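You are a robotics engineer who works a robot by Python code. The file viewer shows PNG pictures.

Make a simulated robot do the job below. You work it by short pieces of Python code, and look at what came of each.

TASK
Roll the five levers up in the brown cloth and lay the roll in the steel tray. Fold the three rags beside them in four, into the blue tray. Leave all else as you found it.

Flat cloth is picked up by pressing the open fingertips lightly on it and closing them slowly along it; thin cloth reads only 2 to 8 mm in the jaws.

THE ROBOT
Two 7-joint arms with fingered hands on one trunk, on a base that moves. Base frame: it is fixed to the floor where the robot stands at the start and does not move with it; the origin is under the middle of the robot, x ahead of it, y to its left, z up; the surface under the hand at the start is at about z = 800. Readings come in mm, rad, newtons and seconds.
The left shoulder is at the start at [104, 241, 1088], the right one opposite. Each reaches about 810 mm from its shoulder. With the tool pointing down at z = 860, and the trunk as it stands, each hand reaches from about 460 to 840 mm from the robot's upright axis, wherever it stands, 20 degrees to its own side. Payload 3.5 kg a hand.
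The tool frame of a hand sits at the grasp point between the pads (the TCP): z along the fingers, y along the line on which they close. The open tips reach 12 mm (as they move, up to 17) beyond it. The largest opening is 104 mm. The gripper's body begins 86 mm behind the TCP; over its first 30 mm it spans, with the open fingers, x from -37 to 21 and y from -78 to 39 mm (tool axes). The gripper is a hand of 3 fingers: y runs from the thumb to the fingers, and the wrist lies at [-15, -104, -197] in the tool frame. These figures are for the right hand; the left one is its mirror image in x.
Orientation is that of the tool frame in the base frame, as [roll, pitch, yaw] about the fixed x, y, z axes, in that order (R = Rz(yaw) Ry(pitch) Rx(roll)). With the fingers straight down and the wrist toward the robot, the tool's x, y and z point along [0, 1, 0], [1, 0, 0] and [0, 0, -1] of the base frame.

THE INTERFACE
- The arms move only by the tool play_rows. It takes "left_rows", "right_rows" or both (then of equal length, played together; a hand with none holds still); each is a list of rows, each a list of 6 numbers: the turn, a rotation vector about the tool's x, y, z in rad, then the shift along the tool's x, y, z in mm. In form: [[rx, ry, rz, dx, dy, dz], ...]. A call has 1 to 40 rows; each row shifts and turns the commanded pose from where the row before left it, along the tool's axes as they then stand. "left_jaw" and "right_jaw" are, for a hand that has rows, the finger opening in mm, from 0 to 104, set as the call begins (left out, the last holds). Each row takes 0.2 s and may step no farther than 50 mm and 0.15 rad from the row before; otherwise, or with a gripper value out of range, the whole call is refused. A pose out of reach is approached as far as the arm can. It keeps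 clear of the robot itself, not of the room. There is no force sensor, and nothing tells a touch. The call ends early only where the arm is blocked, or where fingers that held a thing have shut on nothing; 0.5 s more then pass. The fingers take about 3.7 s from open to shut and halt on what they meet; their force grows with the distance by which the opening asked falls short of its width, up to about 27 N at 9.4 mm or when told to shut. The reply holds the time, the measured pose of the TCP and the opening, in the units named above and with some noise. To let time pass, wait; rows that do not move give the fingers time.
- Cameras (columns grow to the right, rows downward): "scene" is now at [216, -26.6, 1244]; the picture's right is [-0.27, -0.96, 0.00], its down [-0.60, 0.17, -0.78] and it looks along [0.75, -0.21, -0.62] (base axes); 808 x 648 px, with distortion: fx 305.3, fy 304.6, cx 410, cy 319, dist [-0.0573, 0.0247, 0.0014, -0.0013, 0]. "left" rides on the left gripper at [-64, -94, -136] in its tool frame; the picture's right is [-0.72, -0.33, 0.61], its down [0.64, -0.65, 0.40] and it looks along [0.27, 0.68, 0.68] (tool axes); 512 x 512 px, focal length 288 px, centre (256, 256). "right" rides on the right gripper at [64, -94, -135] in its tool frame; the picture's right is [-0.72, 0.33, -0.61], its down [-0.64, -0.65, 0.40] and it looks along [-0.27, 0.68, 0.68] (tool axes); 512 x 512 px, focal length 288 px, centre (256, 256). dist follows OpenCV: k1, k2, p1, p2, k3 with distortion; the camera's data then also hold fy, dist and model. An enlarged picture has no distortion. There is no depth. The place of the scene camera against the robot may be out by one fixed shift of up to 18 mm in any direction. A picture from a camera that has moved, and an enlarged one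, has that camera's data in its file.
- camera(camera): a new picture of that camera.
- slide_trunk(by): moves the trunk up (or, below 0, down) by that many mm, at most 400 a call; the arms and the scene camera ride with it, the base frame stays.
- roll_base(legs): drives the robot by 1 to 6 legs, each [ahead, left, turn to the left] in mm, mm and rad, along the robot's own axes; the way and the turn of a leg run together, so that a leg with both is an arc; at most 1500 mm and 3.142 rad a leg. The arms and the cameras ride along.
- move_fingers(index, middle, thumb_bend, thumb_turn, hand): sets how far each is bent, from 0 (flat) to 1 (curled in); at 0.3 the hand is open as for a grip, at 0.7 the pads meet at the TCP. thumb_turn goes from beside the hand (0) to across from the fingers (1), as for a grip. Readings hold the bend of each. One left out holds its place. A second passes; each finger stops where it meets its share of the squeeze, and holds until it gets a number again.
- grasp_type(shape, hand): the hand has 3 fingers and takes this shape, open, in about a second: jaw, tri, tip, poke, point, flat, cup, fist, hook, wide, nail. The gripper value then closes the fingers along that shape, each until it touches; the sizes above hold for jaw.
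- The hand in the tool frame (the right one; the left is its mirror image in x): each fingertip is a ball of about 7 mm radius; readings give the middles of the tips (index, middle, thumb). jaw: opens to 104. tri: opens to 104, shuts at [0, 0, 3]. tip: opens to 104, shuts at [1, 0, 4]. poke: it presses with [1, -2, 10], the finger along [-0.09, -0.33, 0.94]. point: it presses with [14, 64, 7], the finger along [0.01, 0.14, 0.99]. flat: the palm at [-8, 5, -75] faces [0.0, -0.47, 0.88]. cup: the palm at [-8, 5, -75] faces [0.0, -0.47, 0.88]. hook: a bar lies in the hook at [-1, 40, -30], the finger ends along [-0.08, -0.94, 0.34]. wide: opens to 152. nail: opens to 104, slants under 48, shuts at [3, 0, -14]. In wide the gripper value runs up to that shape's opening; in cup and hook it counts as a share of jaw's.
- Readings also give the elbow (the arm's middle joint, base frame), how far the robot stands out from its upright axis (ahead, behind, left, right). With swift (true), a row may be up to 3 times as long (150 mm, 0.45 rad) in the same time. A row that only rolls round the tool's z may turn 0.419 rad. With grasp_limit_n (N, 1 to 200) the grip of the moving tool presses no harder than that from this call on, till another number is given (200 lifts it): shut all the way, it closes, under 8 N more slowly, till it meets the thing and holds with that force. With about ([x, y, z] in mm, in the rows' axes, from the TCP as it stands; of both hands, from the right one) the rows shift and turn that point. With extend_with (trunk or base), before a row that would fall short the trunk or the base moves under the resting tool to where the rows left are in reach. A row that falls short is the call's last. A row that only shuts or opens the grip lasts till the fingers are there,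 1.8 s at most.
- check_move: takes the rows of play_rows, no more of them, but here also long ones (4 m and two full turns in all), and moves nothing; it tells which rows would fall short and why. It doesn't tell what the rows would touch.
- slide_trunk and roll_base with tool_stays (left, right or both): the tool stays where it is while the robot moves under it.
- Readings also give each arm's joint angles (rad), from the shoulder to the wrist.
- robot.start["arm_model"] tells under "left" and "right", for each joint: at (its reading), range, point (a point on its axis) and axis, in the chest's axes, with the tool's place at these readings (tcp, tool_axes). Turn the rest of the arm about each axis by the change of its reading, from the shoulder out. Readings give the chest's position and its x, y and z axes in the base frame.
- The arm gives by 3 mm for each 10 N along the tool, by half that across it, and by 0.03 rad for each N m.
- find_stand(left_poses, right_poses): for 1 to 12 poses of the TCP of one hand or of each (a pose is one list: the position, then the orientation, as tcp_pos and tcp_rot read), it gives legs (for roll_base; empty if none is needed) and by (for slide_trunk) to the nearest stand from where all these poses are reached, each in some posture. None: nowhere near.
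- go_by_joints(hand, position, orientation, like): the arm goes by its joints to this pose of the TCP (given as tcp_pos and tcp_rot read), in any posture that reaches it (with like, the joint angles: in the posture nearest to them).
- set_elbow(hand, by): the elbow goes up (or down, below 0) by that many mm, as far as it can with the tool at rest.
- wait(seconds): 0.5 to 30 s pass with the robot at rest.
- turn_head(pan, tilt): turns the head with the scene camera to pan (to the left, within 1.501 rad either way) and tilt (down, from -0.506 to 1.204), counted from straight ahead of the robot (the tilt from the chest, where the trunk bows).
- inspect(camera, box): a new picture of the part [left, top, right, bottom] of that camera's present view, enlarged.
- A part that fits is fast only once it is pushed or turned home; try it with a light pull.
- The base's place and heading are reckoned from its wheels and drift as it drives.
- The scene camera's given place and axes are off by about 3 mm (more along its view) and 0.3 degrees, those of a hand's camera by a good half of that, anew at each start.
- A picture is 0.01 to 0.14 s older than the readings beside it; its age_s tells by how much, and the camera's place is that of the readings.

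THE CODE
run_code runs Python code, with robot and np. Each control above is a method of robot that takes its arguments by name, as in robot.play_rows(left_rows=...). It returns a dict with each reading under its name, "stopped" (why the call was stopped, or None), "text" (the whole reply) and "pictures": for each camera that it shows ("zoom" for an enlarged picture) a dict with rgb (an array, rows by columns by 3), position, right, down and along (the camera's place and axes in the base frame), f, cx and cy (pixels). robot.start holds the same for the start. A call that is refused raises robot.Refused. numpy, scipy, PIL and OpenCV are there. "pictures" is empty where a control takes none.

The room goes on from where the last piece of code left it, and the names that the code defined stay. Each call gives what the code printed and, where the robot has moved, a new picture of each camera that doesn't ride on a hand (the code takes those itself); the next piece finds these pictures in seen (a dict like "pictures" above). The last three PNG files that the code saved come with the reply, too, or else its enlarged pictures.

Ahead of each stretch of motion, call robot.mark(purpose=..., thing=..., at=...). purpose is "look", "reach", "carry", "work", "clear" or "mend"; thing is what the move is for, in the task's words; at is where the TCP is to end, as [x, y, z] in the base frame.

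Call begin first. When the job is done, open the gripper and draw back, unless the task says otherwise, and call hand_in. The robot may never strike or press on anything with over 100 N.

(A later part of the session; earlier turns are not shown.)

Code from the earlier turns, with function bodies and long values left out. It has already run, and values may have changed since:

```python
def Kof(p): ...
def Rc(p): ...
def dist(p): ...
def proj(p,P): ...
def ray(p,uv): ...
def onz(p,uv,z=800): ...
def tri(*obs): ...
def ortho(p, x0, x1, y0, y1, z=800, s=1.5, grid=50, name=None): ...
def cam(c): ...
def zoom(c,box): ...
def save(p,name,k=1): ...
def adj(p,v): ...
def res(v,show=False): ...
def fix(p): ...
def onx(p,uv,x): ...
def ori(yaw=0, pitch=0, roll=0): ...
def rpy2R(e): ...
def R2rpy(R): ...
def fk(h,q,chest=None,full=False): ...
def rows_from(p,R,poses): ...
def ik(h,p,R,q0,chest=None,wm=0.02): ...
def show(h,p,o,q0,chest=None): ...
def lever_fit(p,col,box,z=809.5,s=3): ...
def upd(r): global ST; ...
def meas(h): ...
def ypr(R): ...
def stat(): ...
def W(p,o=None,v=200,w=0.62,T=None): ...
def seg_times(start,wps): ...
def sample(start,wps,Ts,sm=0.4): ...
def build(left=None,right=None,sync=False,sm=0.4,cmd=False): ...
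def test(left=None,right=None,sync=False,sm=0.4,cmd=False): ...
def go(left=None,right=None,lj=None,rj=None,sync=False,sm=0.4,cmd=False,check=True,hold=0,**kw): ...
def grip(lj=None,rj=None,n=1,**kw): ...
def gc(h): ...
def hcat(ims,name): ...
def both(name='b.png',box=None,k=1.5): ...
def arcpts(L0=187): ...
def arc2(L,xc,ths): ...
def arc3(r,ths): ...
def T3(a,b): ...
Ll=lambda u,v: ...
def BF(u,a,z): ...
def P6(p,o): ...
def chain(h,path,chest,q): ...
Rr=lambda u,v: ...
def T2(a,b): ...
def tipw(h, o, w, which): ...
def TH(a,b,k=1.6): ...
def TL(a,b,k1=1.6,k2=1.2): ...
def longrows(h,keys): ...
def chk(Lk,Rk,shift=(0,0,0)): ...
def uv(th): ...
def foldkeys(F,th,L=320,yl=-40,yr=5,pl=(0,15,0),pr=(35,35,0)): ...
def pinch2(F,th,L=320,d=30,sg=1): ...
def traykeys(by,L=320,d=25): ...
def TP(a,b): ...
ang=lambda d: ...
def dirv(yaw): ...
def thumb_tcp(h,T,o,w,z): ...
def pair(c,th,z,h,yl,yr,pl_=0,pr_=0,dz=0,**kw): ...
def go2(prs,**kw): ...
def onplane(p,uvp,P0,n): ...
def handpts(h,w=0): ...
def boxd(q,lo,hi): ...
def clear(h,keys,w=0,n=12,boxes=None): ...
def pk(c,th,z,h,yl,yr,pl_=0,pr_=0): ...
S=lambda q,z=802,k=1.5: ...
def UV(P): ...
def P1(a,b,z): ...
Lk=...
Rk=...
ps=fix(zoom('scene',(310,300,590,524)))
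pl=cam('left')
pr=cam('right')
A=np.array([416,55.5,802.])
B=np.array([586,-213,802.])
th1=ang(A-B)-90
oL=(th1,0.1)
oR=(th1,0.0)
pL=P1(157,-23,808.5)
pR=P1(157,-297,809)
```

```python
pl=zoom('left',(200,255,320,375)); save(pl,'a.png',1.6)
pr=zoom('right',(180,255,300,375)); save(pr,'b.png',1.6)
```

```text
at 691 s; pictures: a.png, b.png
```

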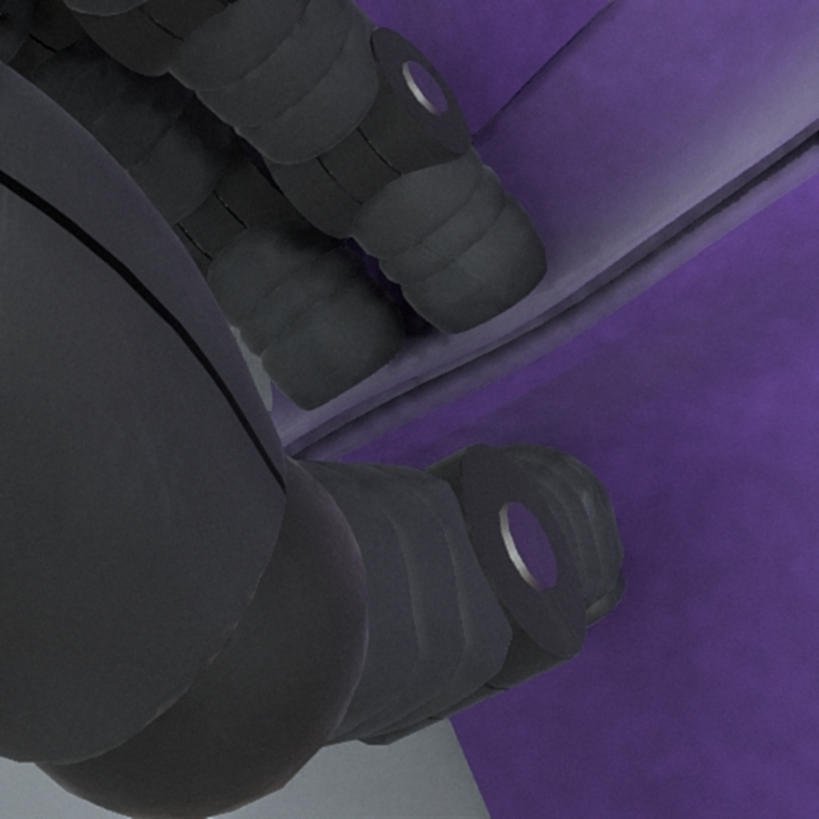

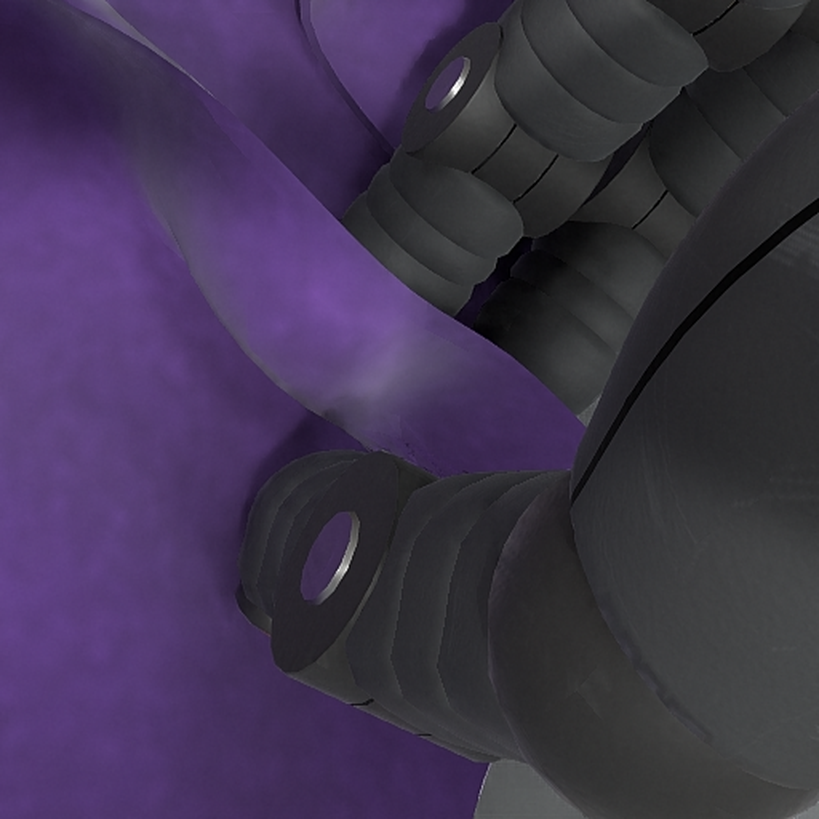

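```python
go(left=[W(pL+[0,0,1],oL,T=0.8)],right=[W(pR+[0,0,1.5],oR,T=0.8)],lj=0,rj=0,cmd=True,hold=2,grasp_limit_n=18)
both('a.png',(130,200,370,440))
robot.mark(purpose='work',thing='purple rag (lifted by its midline: first fold)',at=[float(x) for x in P1(160,-24,852)])
go(left=[W(P1(160,-24,852),oL,v=70)],right=[W(P1(160,-296,852),(th1,6),v=70)],sync=True)
both('b.png')
```

```text
left at [562.2 119.8 811.9] [32.3  0.4  0.1] err [ 1.2 -0.3  2.4] w 5.5 tips [[-6.1, 7.3, 3.4], [10.9, 7.5, 1.4], [-0.9, -7.3, 2.5]]
right at [ 706.5 -109.9  812.3] [32.5  0.   0.3] err [-1.   1.5  1.8] w 4.8 tips [[5.3, 7.1, 2.5], [-10.6, 6.5, 1.7], [1.0, -7.7, 1.1]]
["left joints allow a turn about the tool's z of: [6.283, -2.094]", "right joints allow a turn about the tool's z of: [1.571, -0.698]"]
left at [563.  121.4 849.7] [32.3 -0.1 -0.1] err [-1.   0.6 -2.3] w 2.6 tips [[-6.8, 7.1, 3.8], [10.9, 5.3, 2.1], [-2.4, -7.7, 1.9]]
right at [ 710.3 -109.5  850.6] [32.1  5.5 -0.1] err [ 0.8 -0.5 -1.4] w 4.6 tips [[5.3, 7.1, 2.5], [-11.7, 5.3, 2.0], [0.4, -7.4, 0.7]]
["left joints allow a turn about the tool's z of: [6.283, -1.396]", "right joints allow a turn about the tool's z of: [1.92, -1.047]"]
at 696 s; pictures: scene, a.png, b.png
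```

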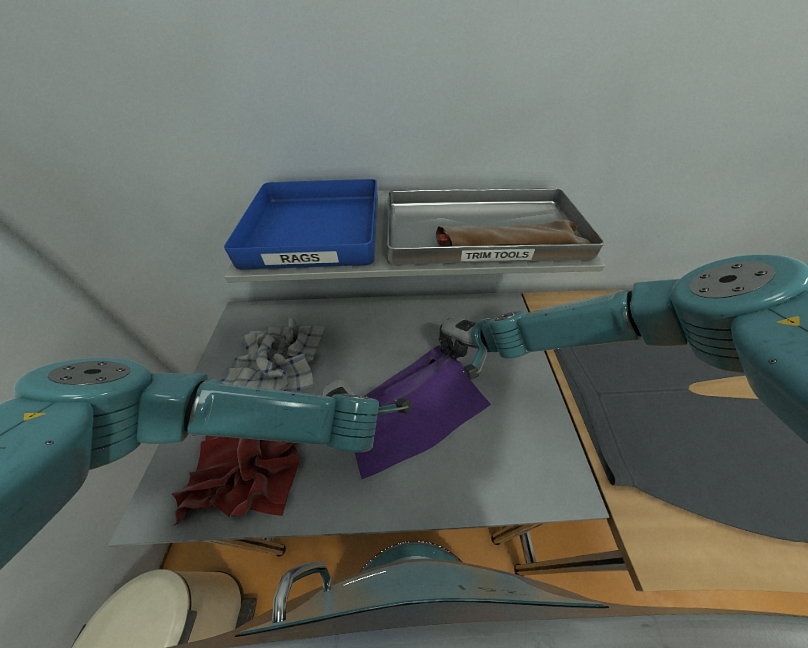

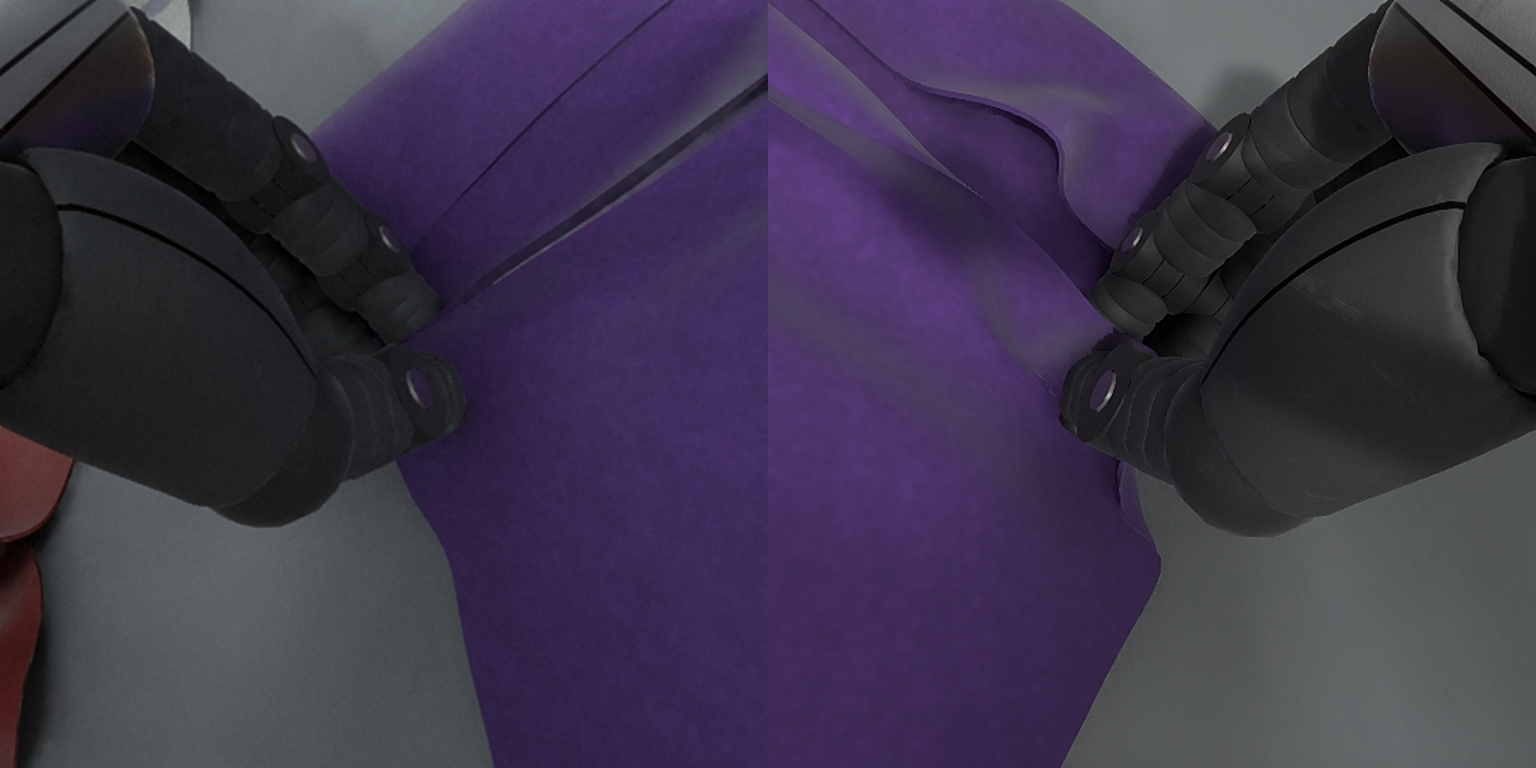

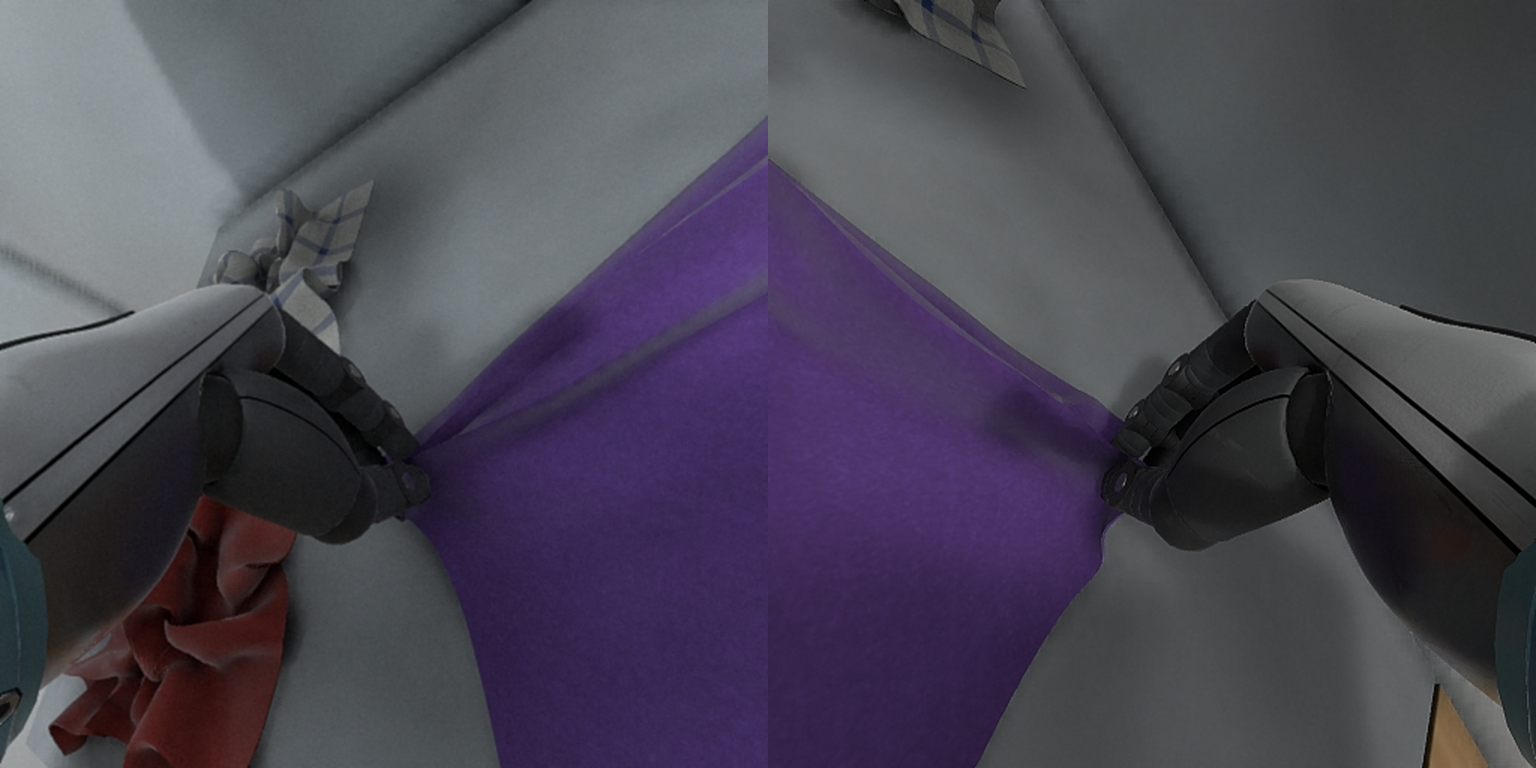

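```python
C=np.array([590,-30,0.]); th=42; u,v=uv(th)
robot.mark(purpose='work',thing='purple rag (lifted by its midline: first fold)',at=[558,125,972])
go2([pair((641,12),36,910,136,0,0,2,25,v=110),pair(C+80*u,42,972,136,0,0,5,42,v=100)],cmd=True)
ps=fix(zoom('scene',(310,280,550,472))); save(ps,'c.png',1.5)
both('b.png')
```

```text
left at [558.1 124.9 969.4] [41.9  4.8  0.1] err [-0.3  0.3 -2.6] w 2.6 tips [[-5.5, 6.5, 3.9], [10.9, 5.3, 2.1], [0.2, -8.3, 2.2]]
right at [741.5 -78.  969.7] [41.7 41.6 -0.2] err [ 1.  -0.5 -2.3] w 4.4 tips [[6.0, 6.8, 3.9], [-11.7, 5.3, 2.0], [-0.6, -6.8, 0.8]]
["left joints allow a turn about the tool's z of: [1.92, -0.524]", "right joints allow a turn about the tool's z of: [4.014, -4.887]"]
at 700 s; pictures: scene, c.png, b.png
```

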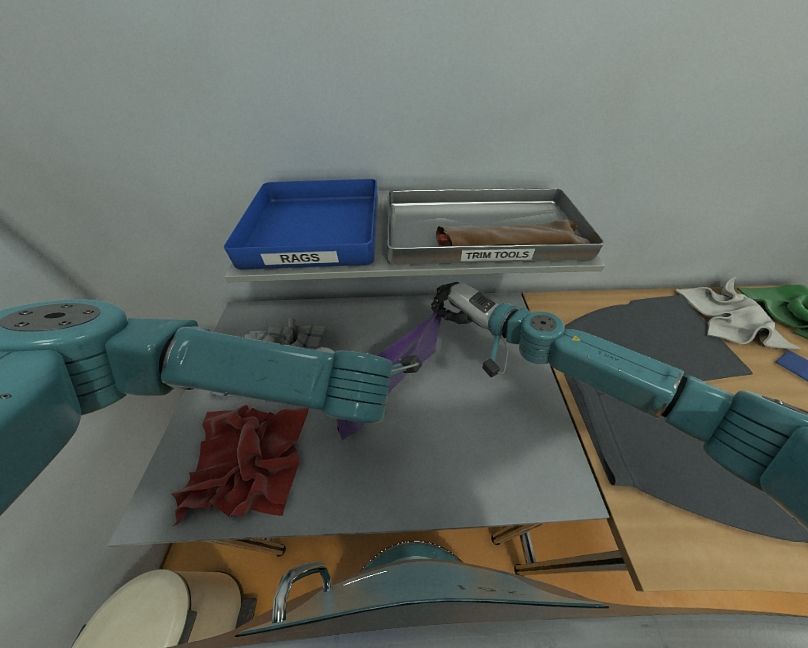

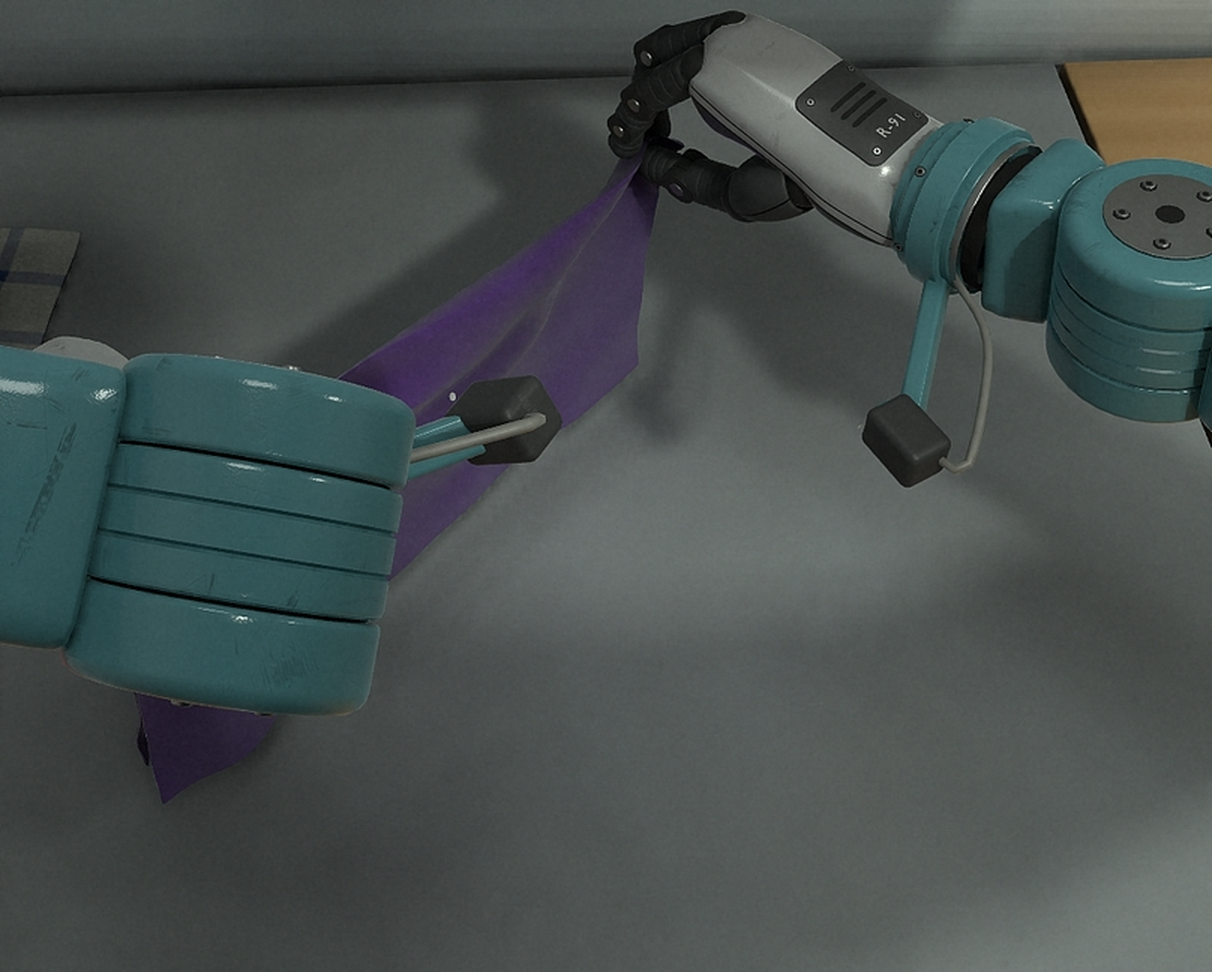

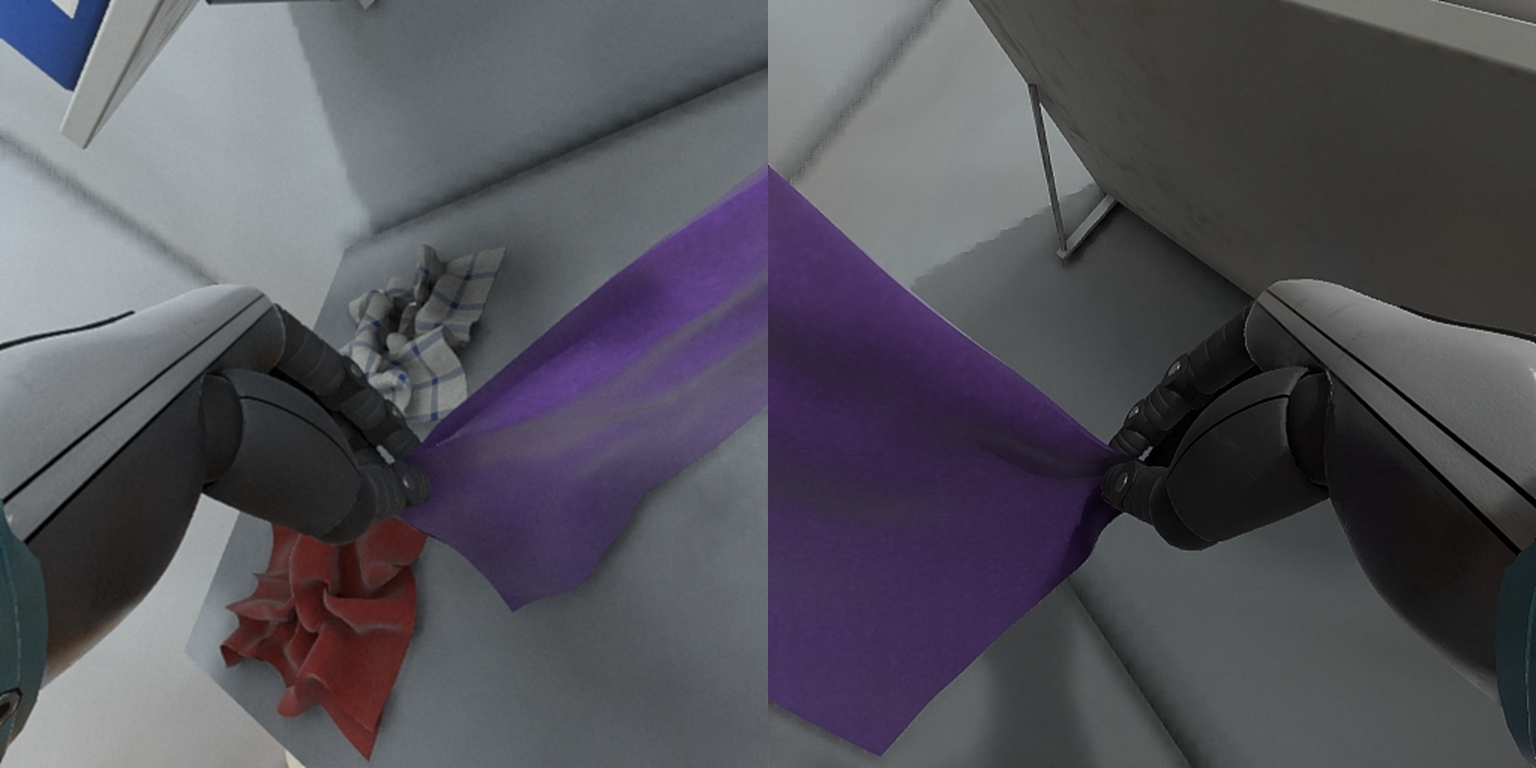

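```python
robot.mark(purpose='work',thing='purple rag (laid down folded in half)',at=[445,23,822])
go2([pair(C+52*u,42,945,136,0,0,4,40,v=70),pair(C-20*u,42,868,136,-4,0,2,28,v=100),pair(C-72*u,42,822,136,-6,0,0,15,v=80)],cmd=True)
ps=fix(zoom('scene',(310,300,590,524)))
ortho(ps,380,800,-260,200,z=804,s=2.3,grid=50,name='c.png')
both('b.png')
```

```text
left at [444.4  22.8 820.7] [35.9 -0.3  0. ] err [-1.1 -0.1 -1.3] w 2.6 tips [[-5.5, 6.5, 3.9], [10.9, 5.3, 2.1], [-0.7, -8.6, 2.1]]
right at [ 628.1 -179.8  821.1] [41.8 14.8 -0.2] err [ 0.6 -0.6 -0.9] w 4.4 tips [[4.1, 6.7, 3.8], [-11.7, 5.3, 2.0], [-0.6, -6.8, 0.8]]
["left joints allow a turn about the tool's z of: [6.283, -0.698]", "right joints allow a turn about the tool's z of: [3.84, -5.061]"]
at 706 s; pictures: scene, c.png, b.png
```

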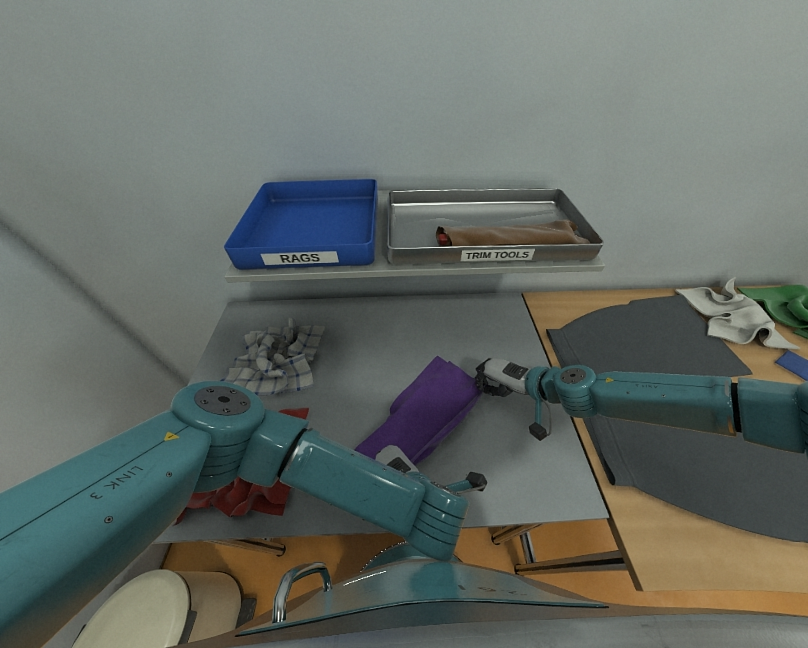

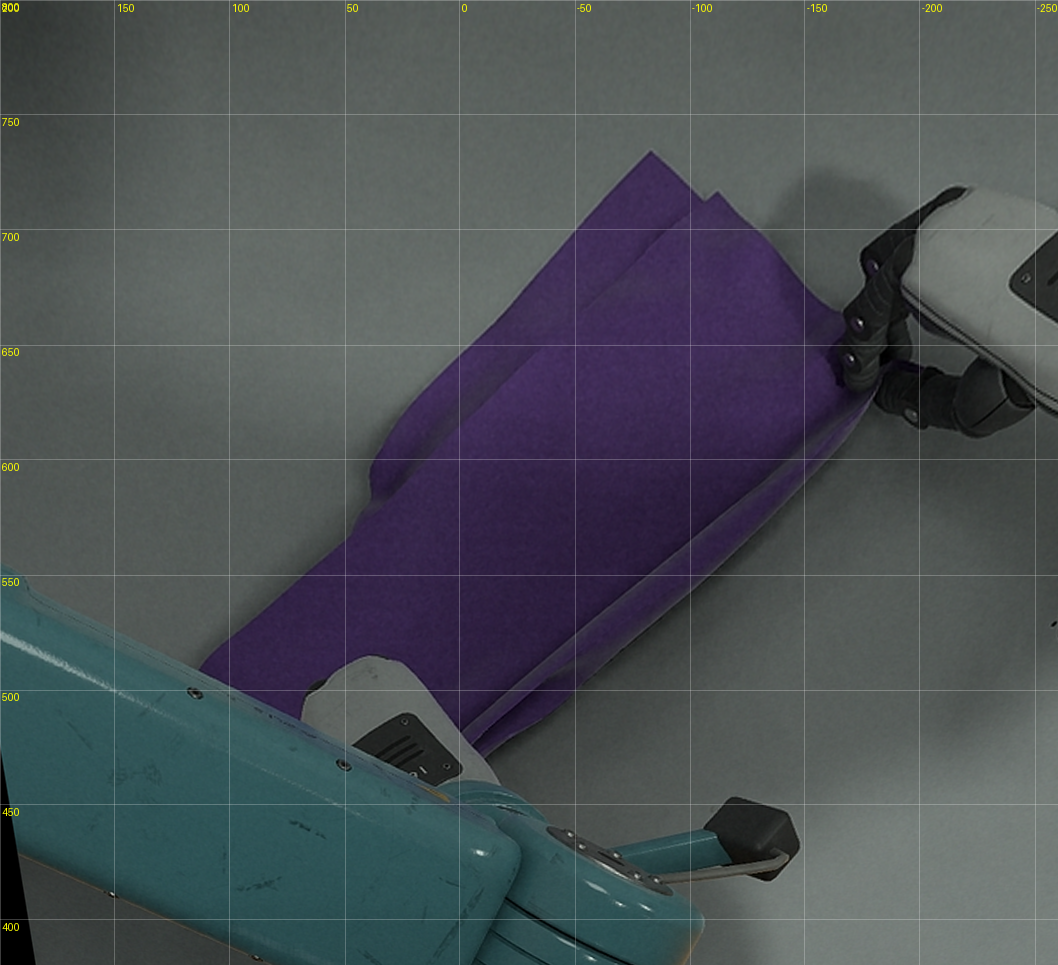

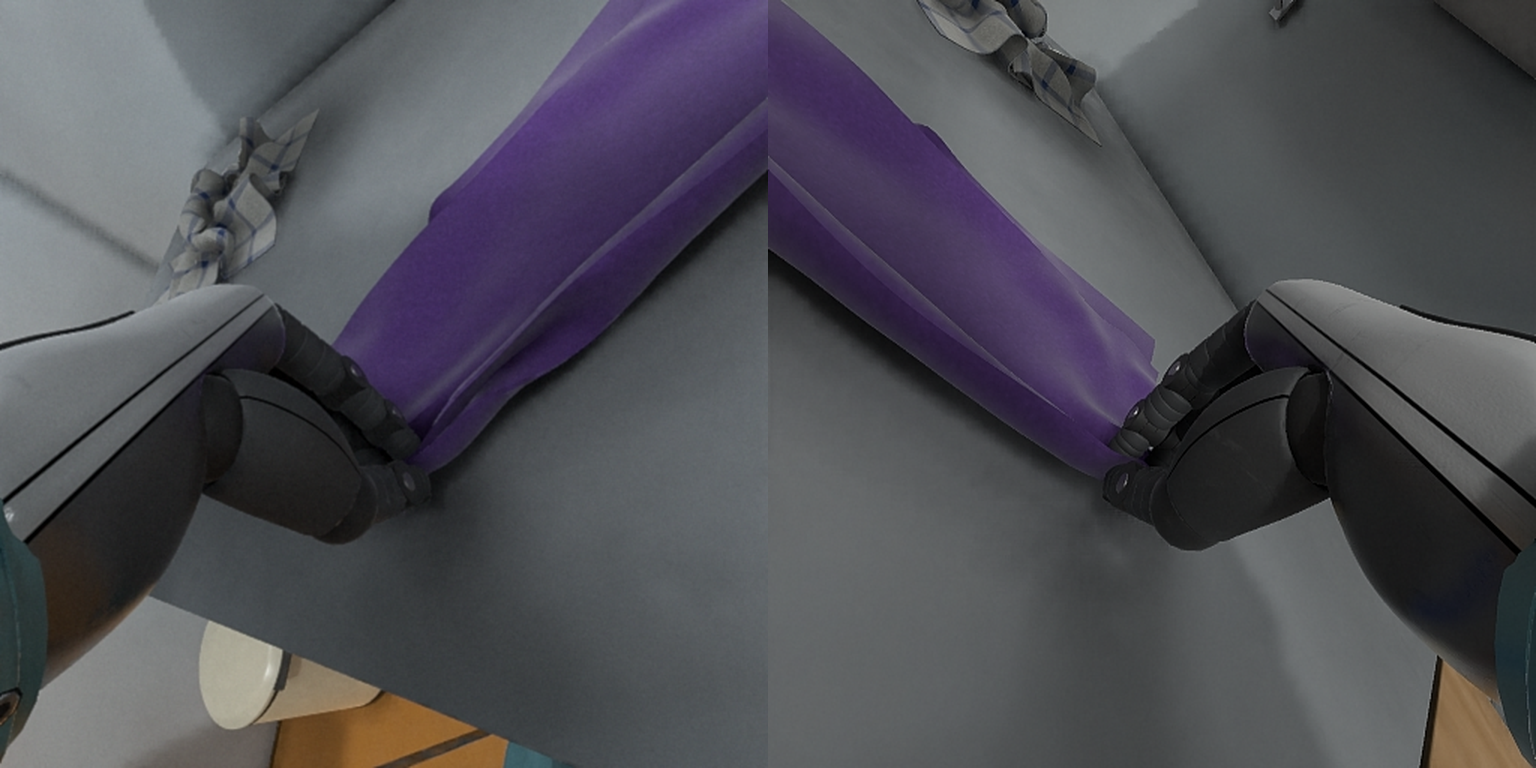

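```python
robot.mark(purpose='mend',thing='purple rag (lower corner tucked under)',at=[570,136,985])
prs=[pair(C+0*u,42,890,137,-4,0,12,28,v=120),pair(C+95*u,42,985,137,-5,0,36,46,v=120)]
print(clear('right',[(meas('right')[0],(42,15))]+[pk(C,42,890,137,-4,0,12,28)[1],pk(C+95*u,42,985,137,-5,0,36,46)[1]]))
go2(prs,cmd=True)
ps=fix(zoom('scene',(310,280,550,472))); save(ps,'c.png',1.5)
both('b.png')
```

```text
(21, 7, array([752., -68., 985.]))
left at [569.1 136.3 982.8] [37.  36.   0.2] err [ 0.2  0.9 -2.2] w 2.4 tips [[-4.9, 8.1, 3.8], [10.9, 5.3, 2.1], [-1.3, -7.6, 1.6]]
right at [753.2 -68.1 982.9] [42.1 45.5 -0.2] err [ 0.9  0.1 -2.1] w 4.2 tips [[4.3, 7.0, 3.7], [-11.7, 5.3, 2.0], [-0.6, -6.8, 0.8]]
["left joints allow a turn about the tool's z of: [2.443, 0.0]", "right joints allow a turn about the tool's z of: [4.189, -4.887]"]
at 712 s; pictures: scene, c.png, b.png
```

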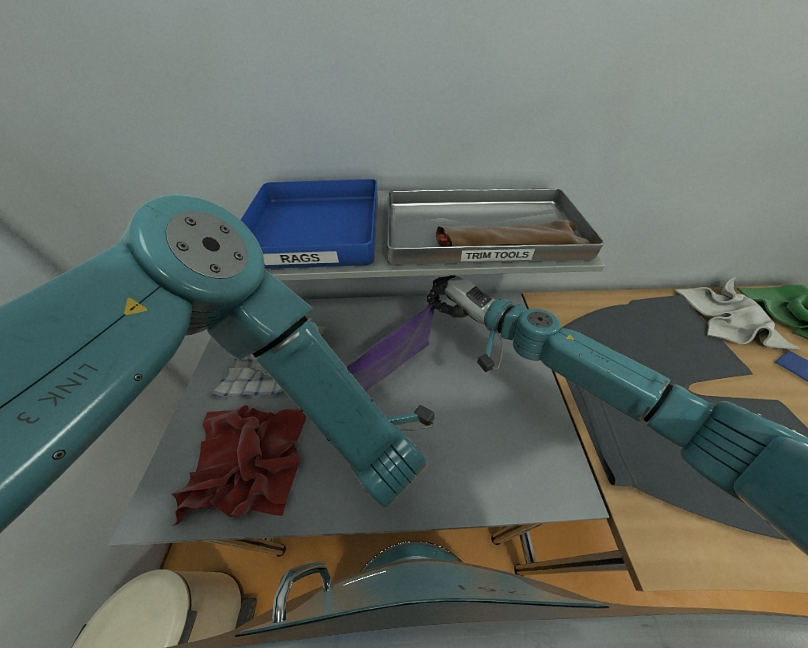

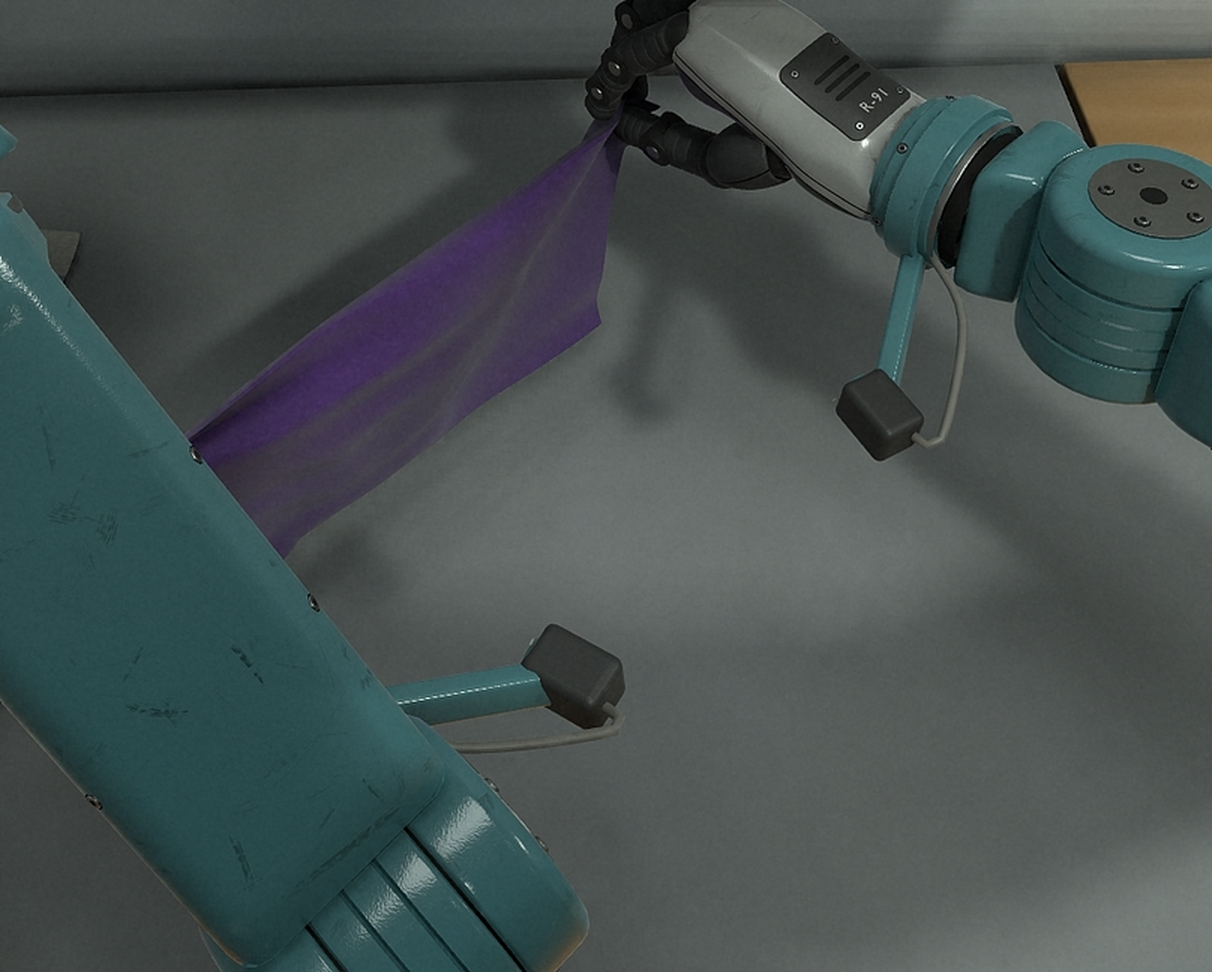

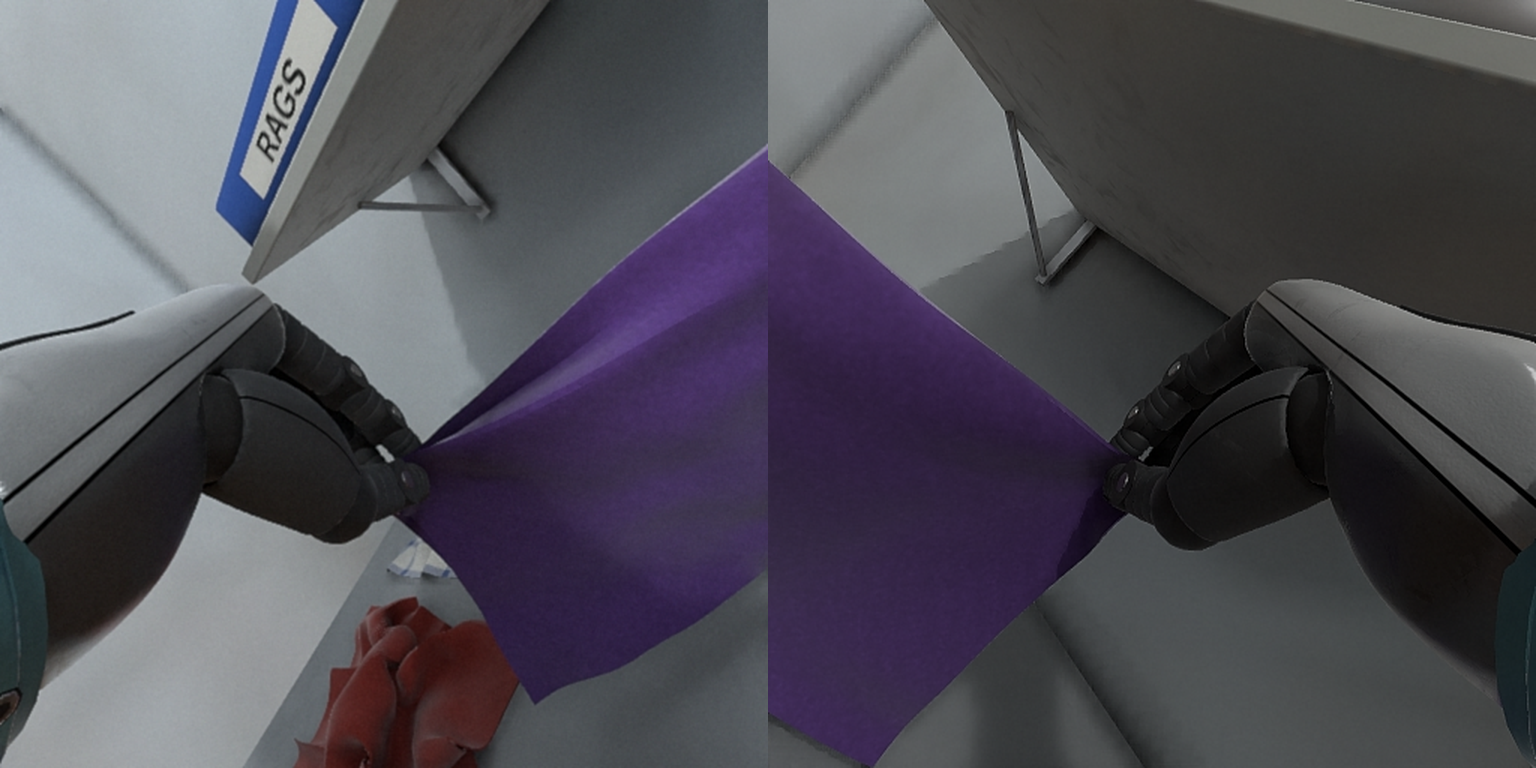

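```python
pl=cam('left'); pr=cam('right')
P,e=tri((ps,np.array((601,322))/1.5),(pr,np.array((874-768,767))/1.5)); d=P-meas('right')[0]; print(P,e,round(d@u),round(d@v),round(d[2]))
for z in (815,825,835,845):
    P=onz(pl,np.array((537,703))/1.5,z)[0]; d=P-meas('left')[0]; print(z,round(d@u),round(d@v),round(np.linalg.norm(d)))
for q in [(290,553),(400,468),(480,403)]:
    print(q,[ (z,round((onz(ps,np.array(q)/1.5,z)[0]-(C+95*u))@u)) for z in (815,830,845)])
for q in [(600,675),(700,620),(765,573)]:
    print(q,[ (z,round((onz(pl,np.array(q)/1.5,z)[0]-(C+95*u))@u),round((onz(pl,np.array(q)/1.5,z)[0]-(C+95*u))@v)) for z in (815,830,845)])
```

```text
[760.5 -67.3 817.5] [0.4 0.4] 6 -4 -165
815 35 51 179
825 26 47 167
835 17 42 155
845 9 38 143
(290, 553) [(815, 20), (830, 13), (845, 6)]
(400, 468) [(815, 17), (830, 10), (845, 3)]
(480, 403) [(815, 17), (830, 9), (845, 2)]
(600, 675) [(815, 29, 149), (830, 17, 145), (845, 4, 141)]
(700, 620) [(815, 25, 92), (830, 12, 91), (845, 0, 91)]
(765, 573) [(815, 27, 54), (830, 14, 56), (845, 1, 58)]
at 715 s; pictures: none, as the robot has not moved
```

```python
robot.mark(purpose='work',thing='purple rag (laid down folded in half)',at=[447,25,822])
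go2([pair(C+50*u,42,953,137,-5,0,34,44,v=110),pair(C-18*u,42,878,137,-8,0,14,30,v=110),pair(C-70*u,42,822,137,-10,0,2,15,v=80)],cmd=True)
ps=fix(zoom('scene',(310,300,590,524)))
ortho(ps,380,800,-260,200,z=804,s=2.3,grid=50,name='c.png')
both('b.png')
```

```text
Traceback (most recent call last):
  File "code209", line 2, in <module>
    go2([pair(C+50*u,42,953,137,-5,0,34,44,v=110),pair(C-18*u,42,878,137,-8,0,14,30,v=110),pair(C-70*u,42,822,137,-10,0,2,15,v=80)],cmd=True)
    ~~~^^^^^^^^^^^^^^^^^^^^^^^^^^^^^^^^^^^^^^^^^^^^^^^^^^^^^^^^^^^^^^^^^^^^^^^^^^^^^^^^^^^^^^^^^^^^^^^^^^^^^^^^^^^^^^^^^^^^^^^^^^^^^^^^^^^^^^
  File "code183", line 5, in go2
    return go(left=[a for a,b in prs],right=[b for a,b in prs],sync=True,**kw)
  File "code11", line 44, in go
    if 'every row is in reach' not in t: raise RuntimeError(t)
                                         ^^^^^^^^^^^^^^^^^^^^^
RuntimeError: left hand would fall short: row 3 (row 3: joint 6, 7 at its end (1 is at the shoulder); short by 12.0 mm and 0.0 rad; another posture of the arm reaches the last pose; with extend_with the robot looks for a place from which the rows are in reach)
at 715 s; pictures: scene
```

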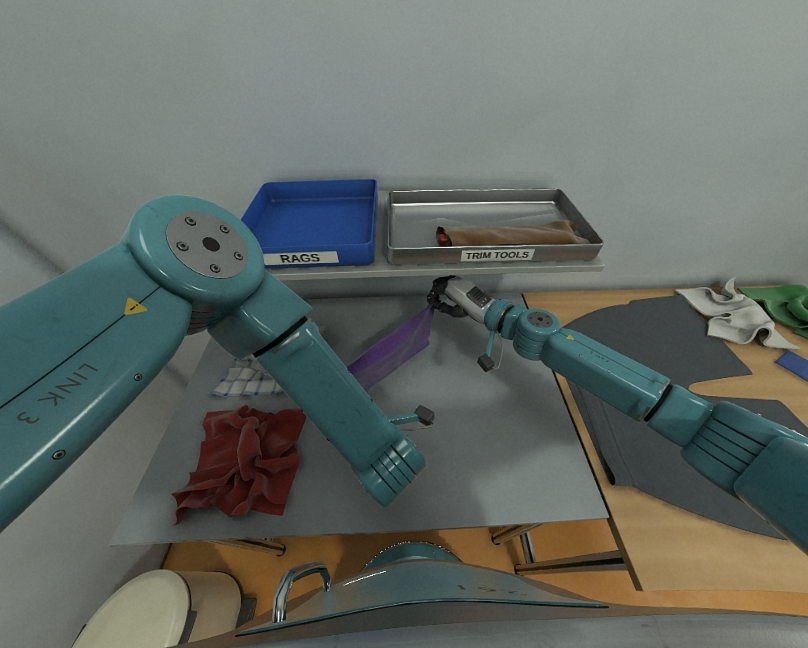

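```python
go2([pair(C+50*u,42,953,137,-12,0,27,44,v=110),pair(C-18*u,42,878,137,-16,0,11,30,v=110),pair(C-70*u,42,822,137,-14,0,1,15,v=80)],cmd=True)
ps=fix(zoom('scene',(310,300,590,524)))
ortho(ps,380,800,-260,200,z=804,s=2.3,grid=50,name='c.png')
both('b.png'); stat()
```

```text
left at [445.6  24.8 821.1] [28.2  0.7  0.1] err [-0.7 -0.2 -0.9] w 2.4 tips [[-4.5, 6.8, 4.5], [10.9, 5.3, 2.1], [-0.3, -7.7, 1.7]]
right at [ 629.7 -179.5  821.5] [41.8 14.5 -0.2] err [ 0.  -0.9 -0.5] w 4.0 tips [[4.3, 7.0, 3.7], [-11.7, 5.3, 2.0], [-0.6, -6.8, 0.8]]
["left joints allow a turn about the tool's z of: [6.283, -0.873]", "right joints allow a turn about the tool's z of: [3.84, -5.061]"]
left [445.6  24.8 821.1] [28.2  0.7  0.1] w 2.4 tips [[-4.5, 6.8, 4.5], [10.9, 5.3, 2.1], [-0.3, -7.7, 1.7]] q [0.984, 0.058, -2.075, 1.77, 0.408, -1.813, 2.51] elb [436.0, 232.0, 1117.0]
right [ 629.7 -179.5  821.5] [41.8 14.5 -0.2] w 4.0 tips [[4.3, 7.0, 3.7], [-11.7, 5.3, 2.0], [-0.6, -6.8, 0.8]] q [0.981, 0.822, -1.775, 1.515, -0.389, -0.15, 1.574] elb [379.0, -443.0, 1169.0]
t 721.4 base [159.2, -1.9, 0.002] chest [182.5, -0.3, 1311.2] [0.9983, 0.0, -0.0588] trunk [-406.0, 349.0]
at 724 s; pictures: scene, c.png, b.png
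```

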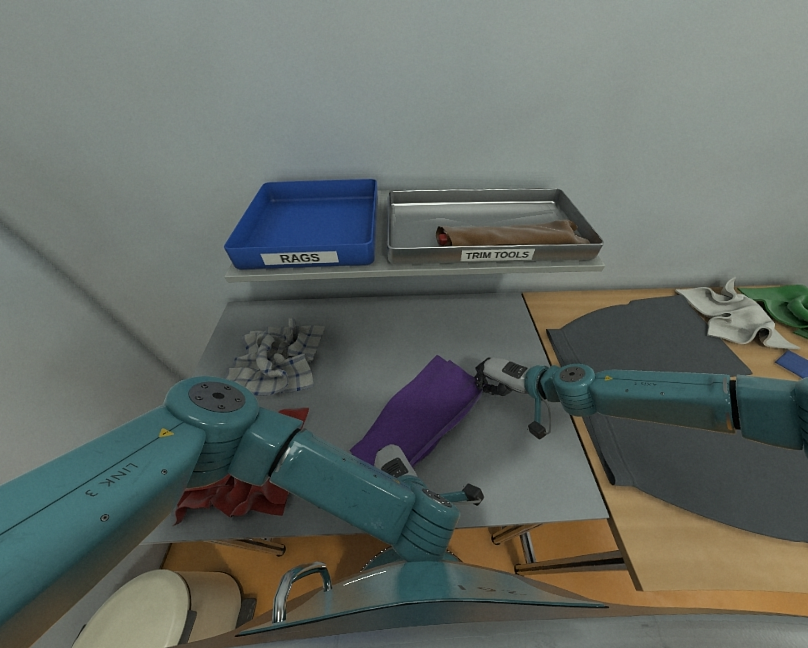

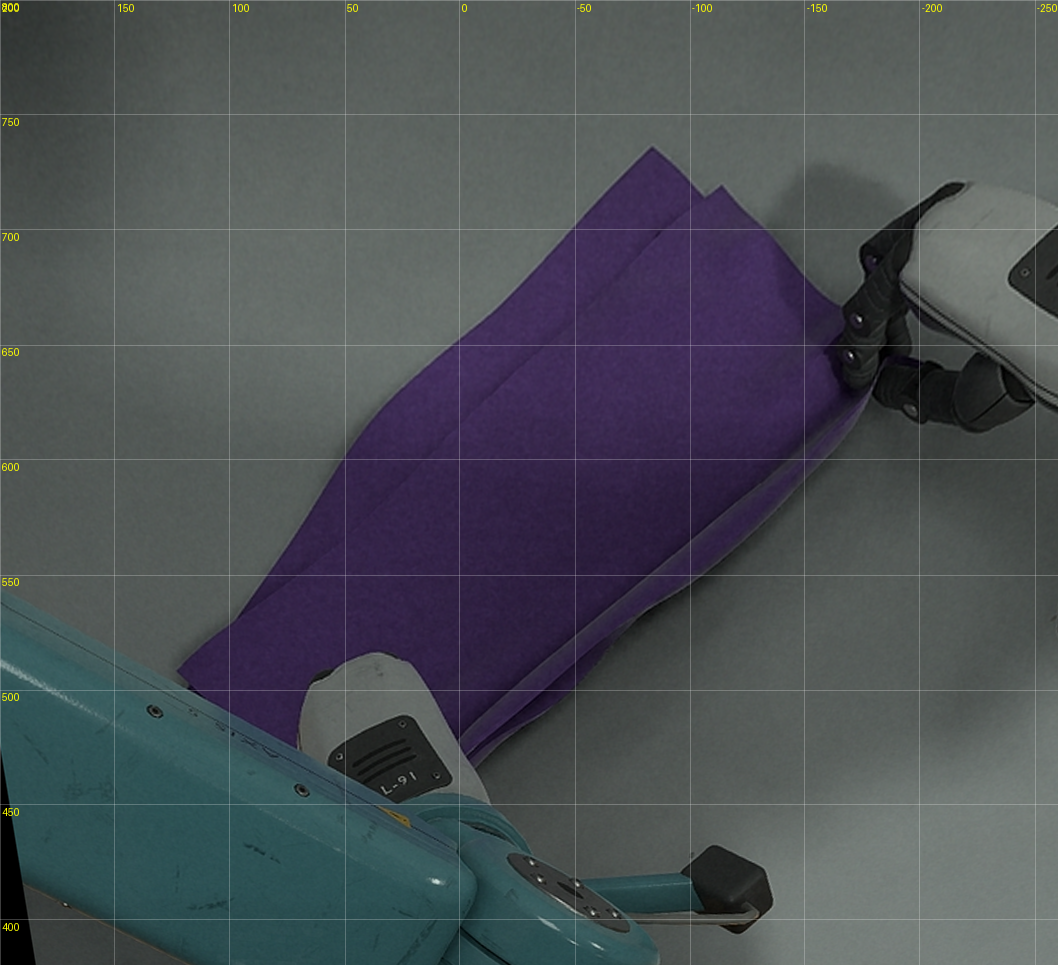

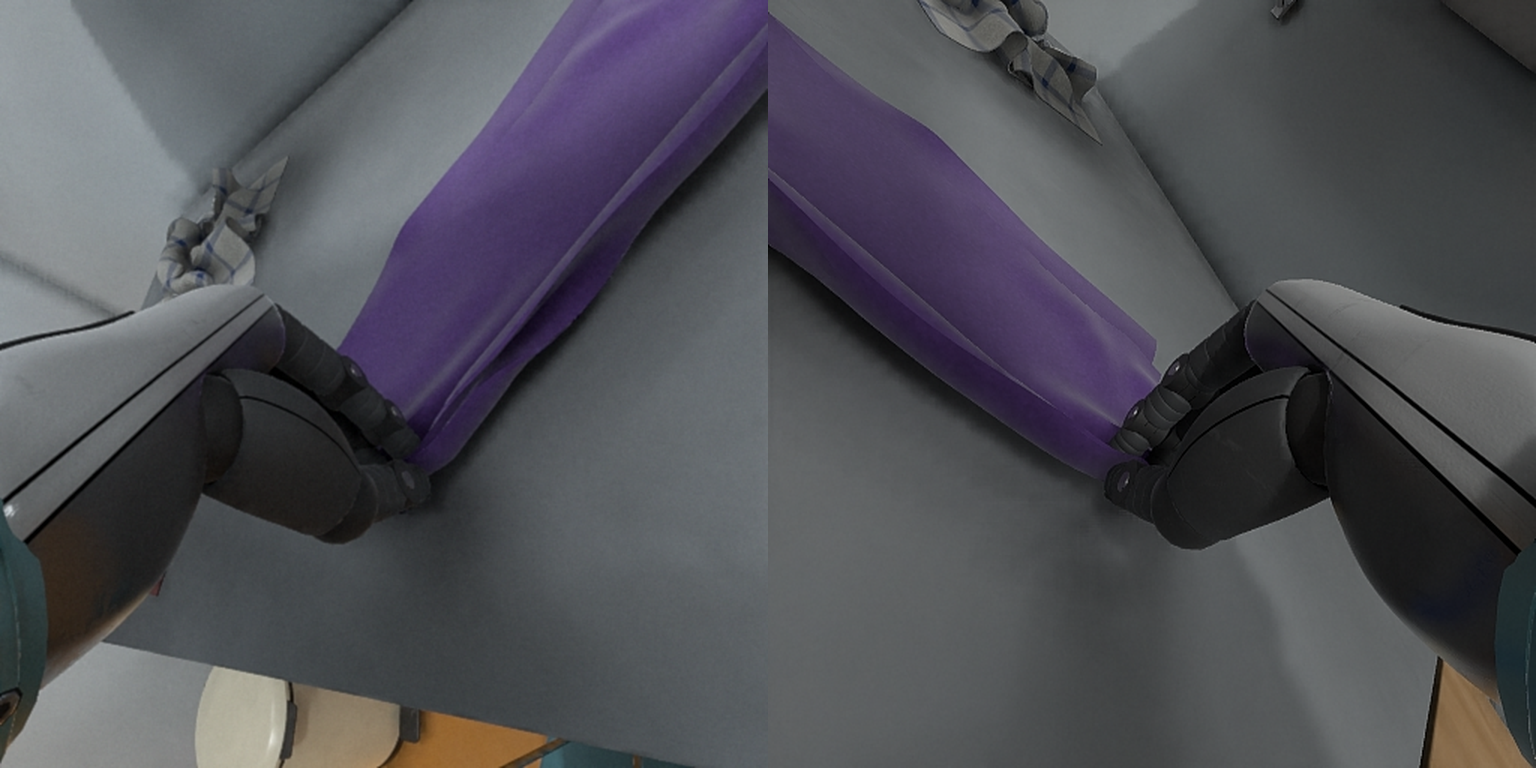

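```python
pL,pR=meas('left')[0],meas('right')[0]
robot.mark(purpose='clear',thing='purple rag (folded in half)',at=[520,90,890])
go(left=[W(pL-6*u+[0,0,0],(20,0),T=0.9),W(pL+[0,5,40],(10,0),v=100),W((540,90,895),(-35,0),v=170)],right=[W(pR-8*u+[0,0,2],(42,15),T=0.9),W(pR-10*u+[0,0,42],(35,10),v=100),W((545,-165,895),(0,0),v=170)],lj=44,rj=44,sync=True,sm=0.3)
ps=fix(zoom('scene',(310,300,590,524)))
ortho(ps,380,800,-260,200,z=804,s=2.3,grid=50,name='c.png')
both('b.png')
```

```text
left at [540.5  90.3 894.9] [-35.2   0.1   0.1] err [ 0.5  0.3 -0.1] w 44.2 tips [[-5.7, 28.6, 3.8], [11.0, 29.1, 4.2], [0.1, -30.1, 3.0]]
right at [ 544.5 -165.   894.7] [ 0.  -0.1  0.1] err [-0.5  0.  -0.3] w 44.0 tips [[6.4, 28.5, 4.0], [-11.0, 29.1, 4.1], [-0.7, -29.6, 2.3]]
["left joints allow a turn about the tool's z of: [5.934, -2.094]", "right joints allow a turn about the tool's z of: [1.571, -1.222]"]
at 727 s; pictures: scene, c.png, b.png
```

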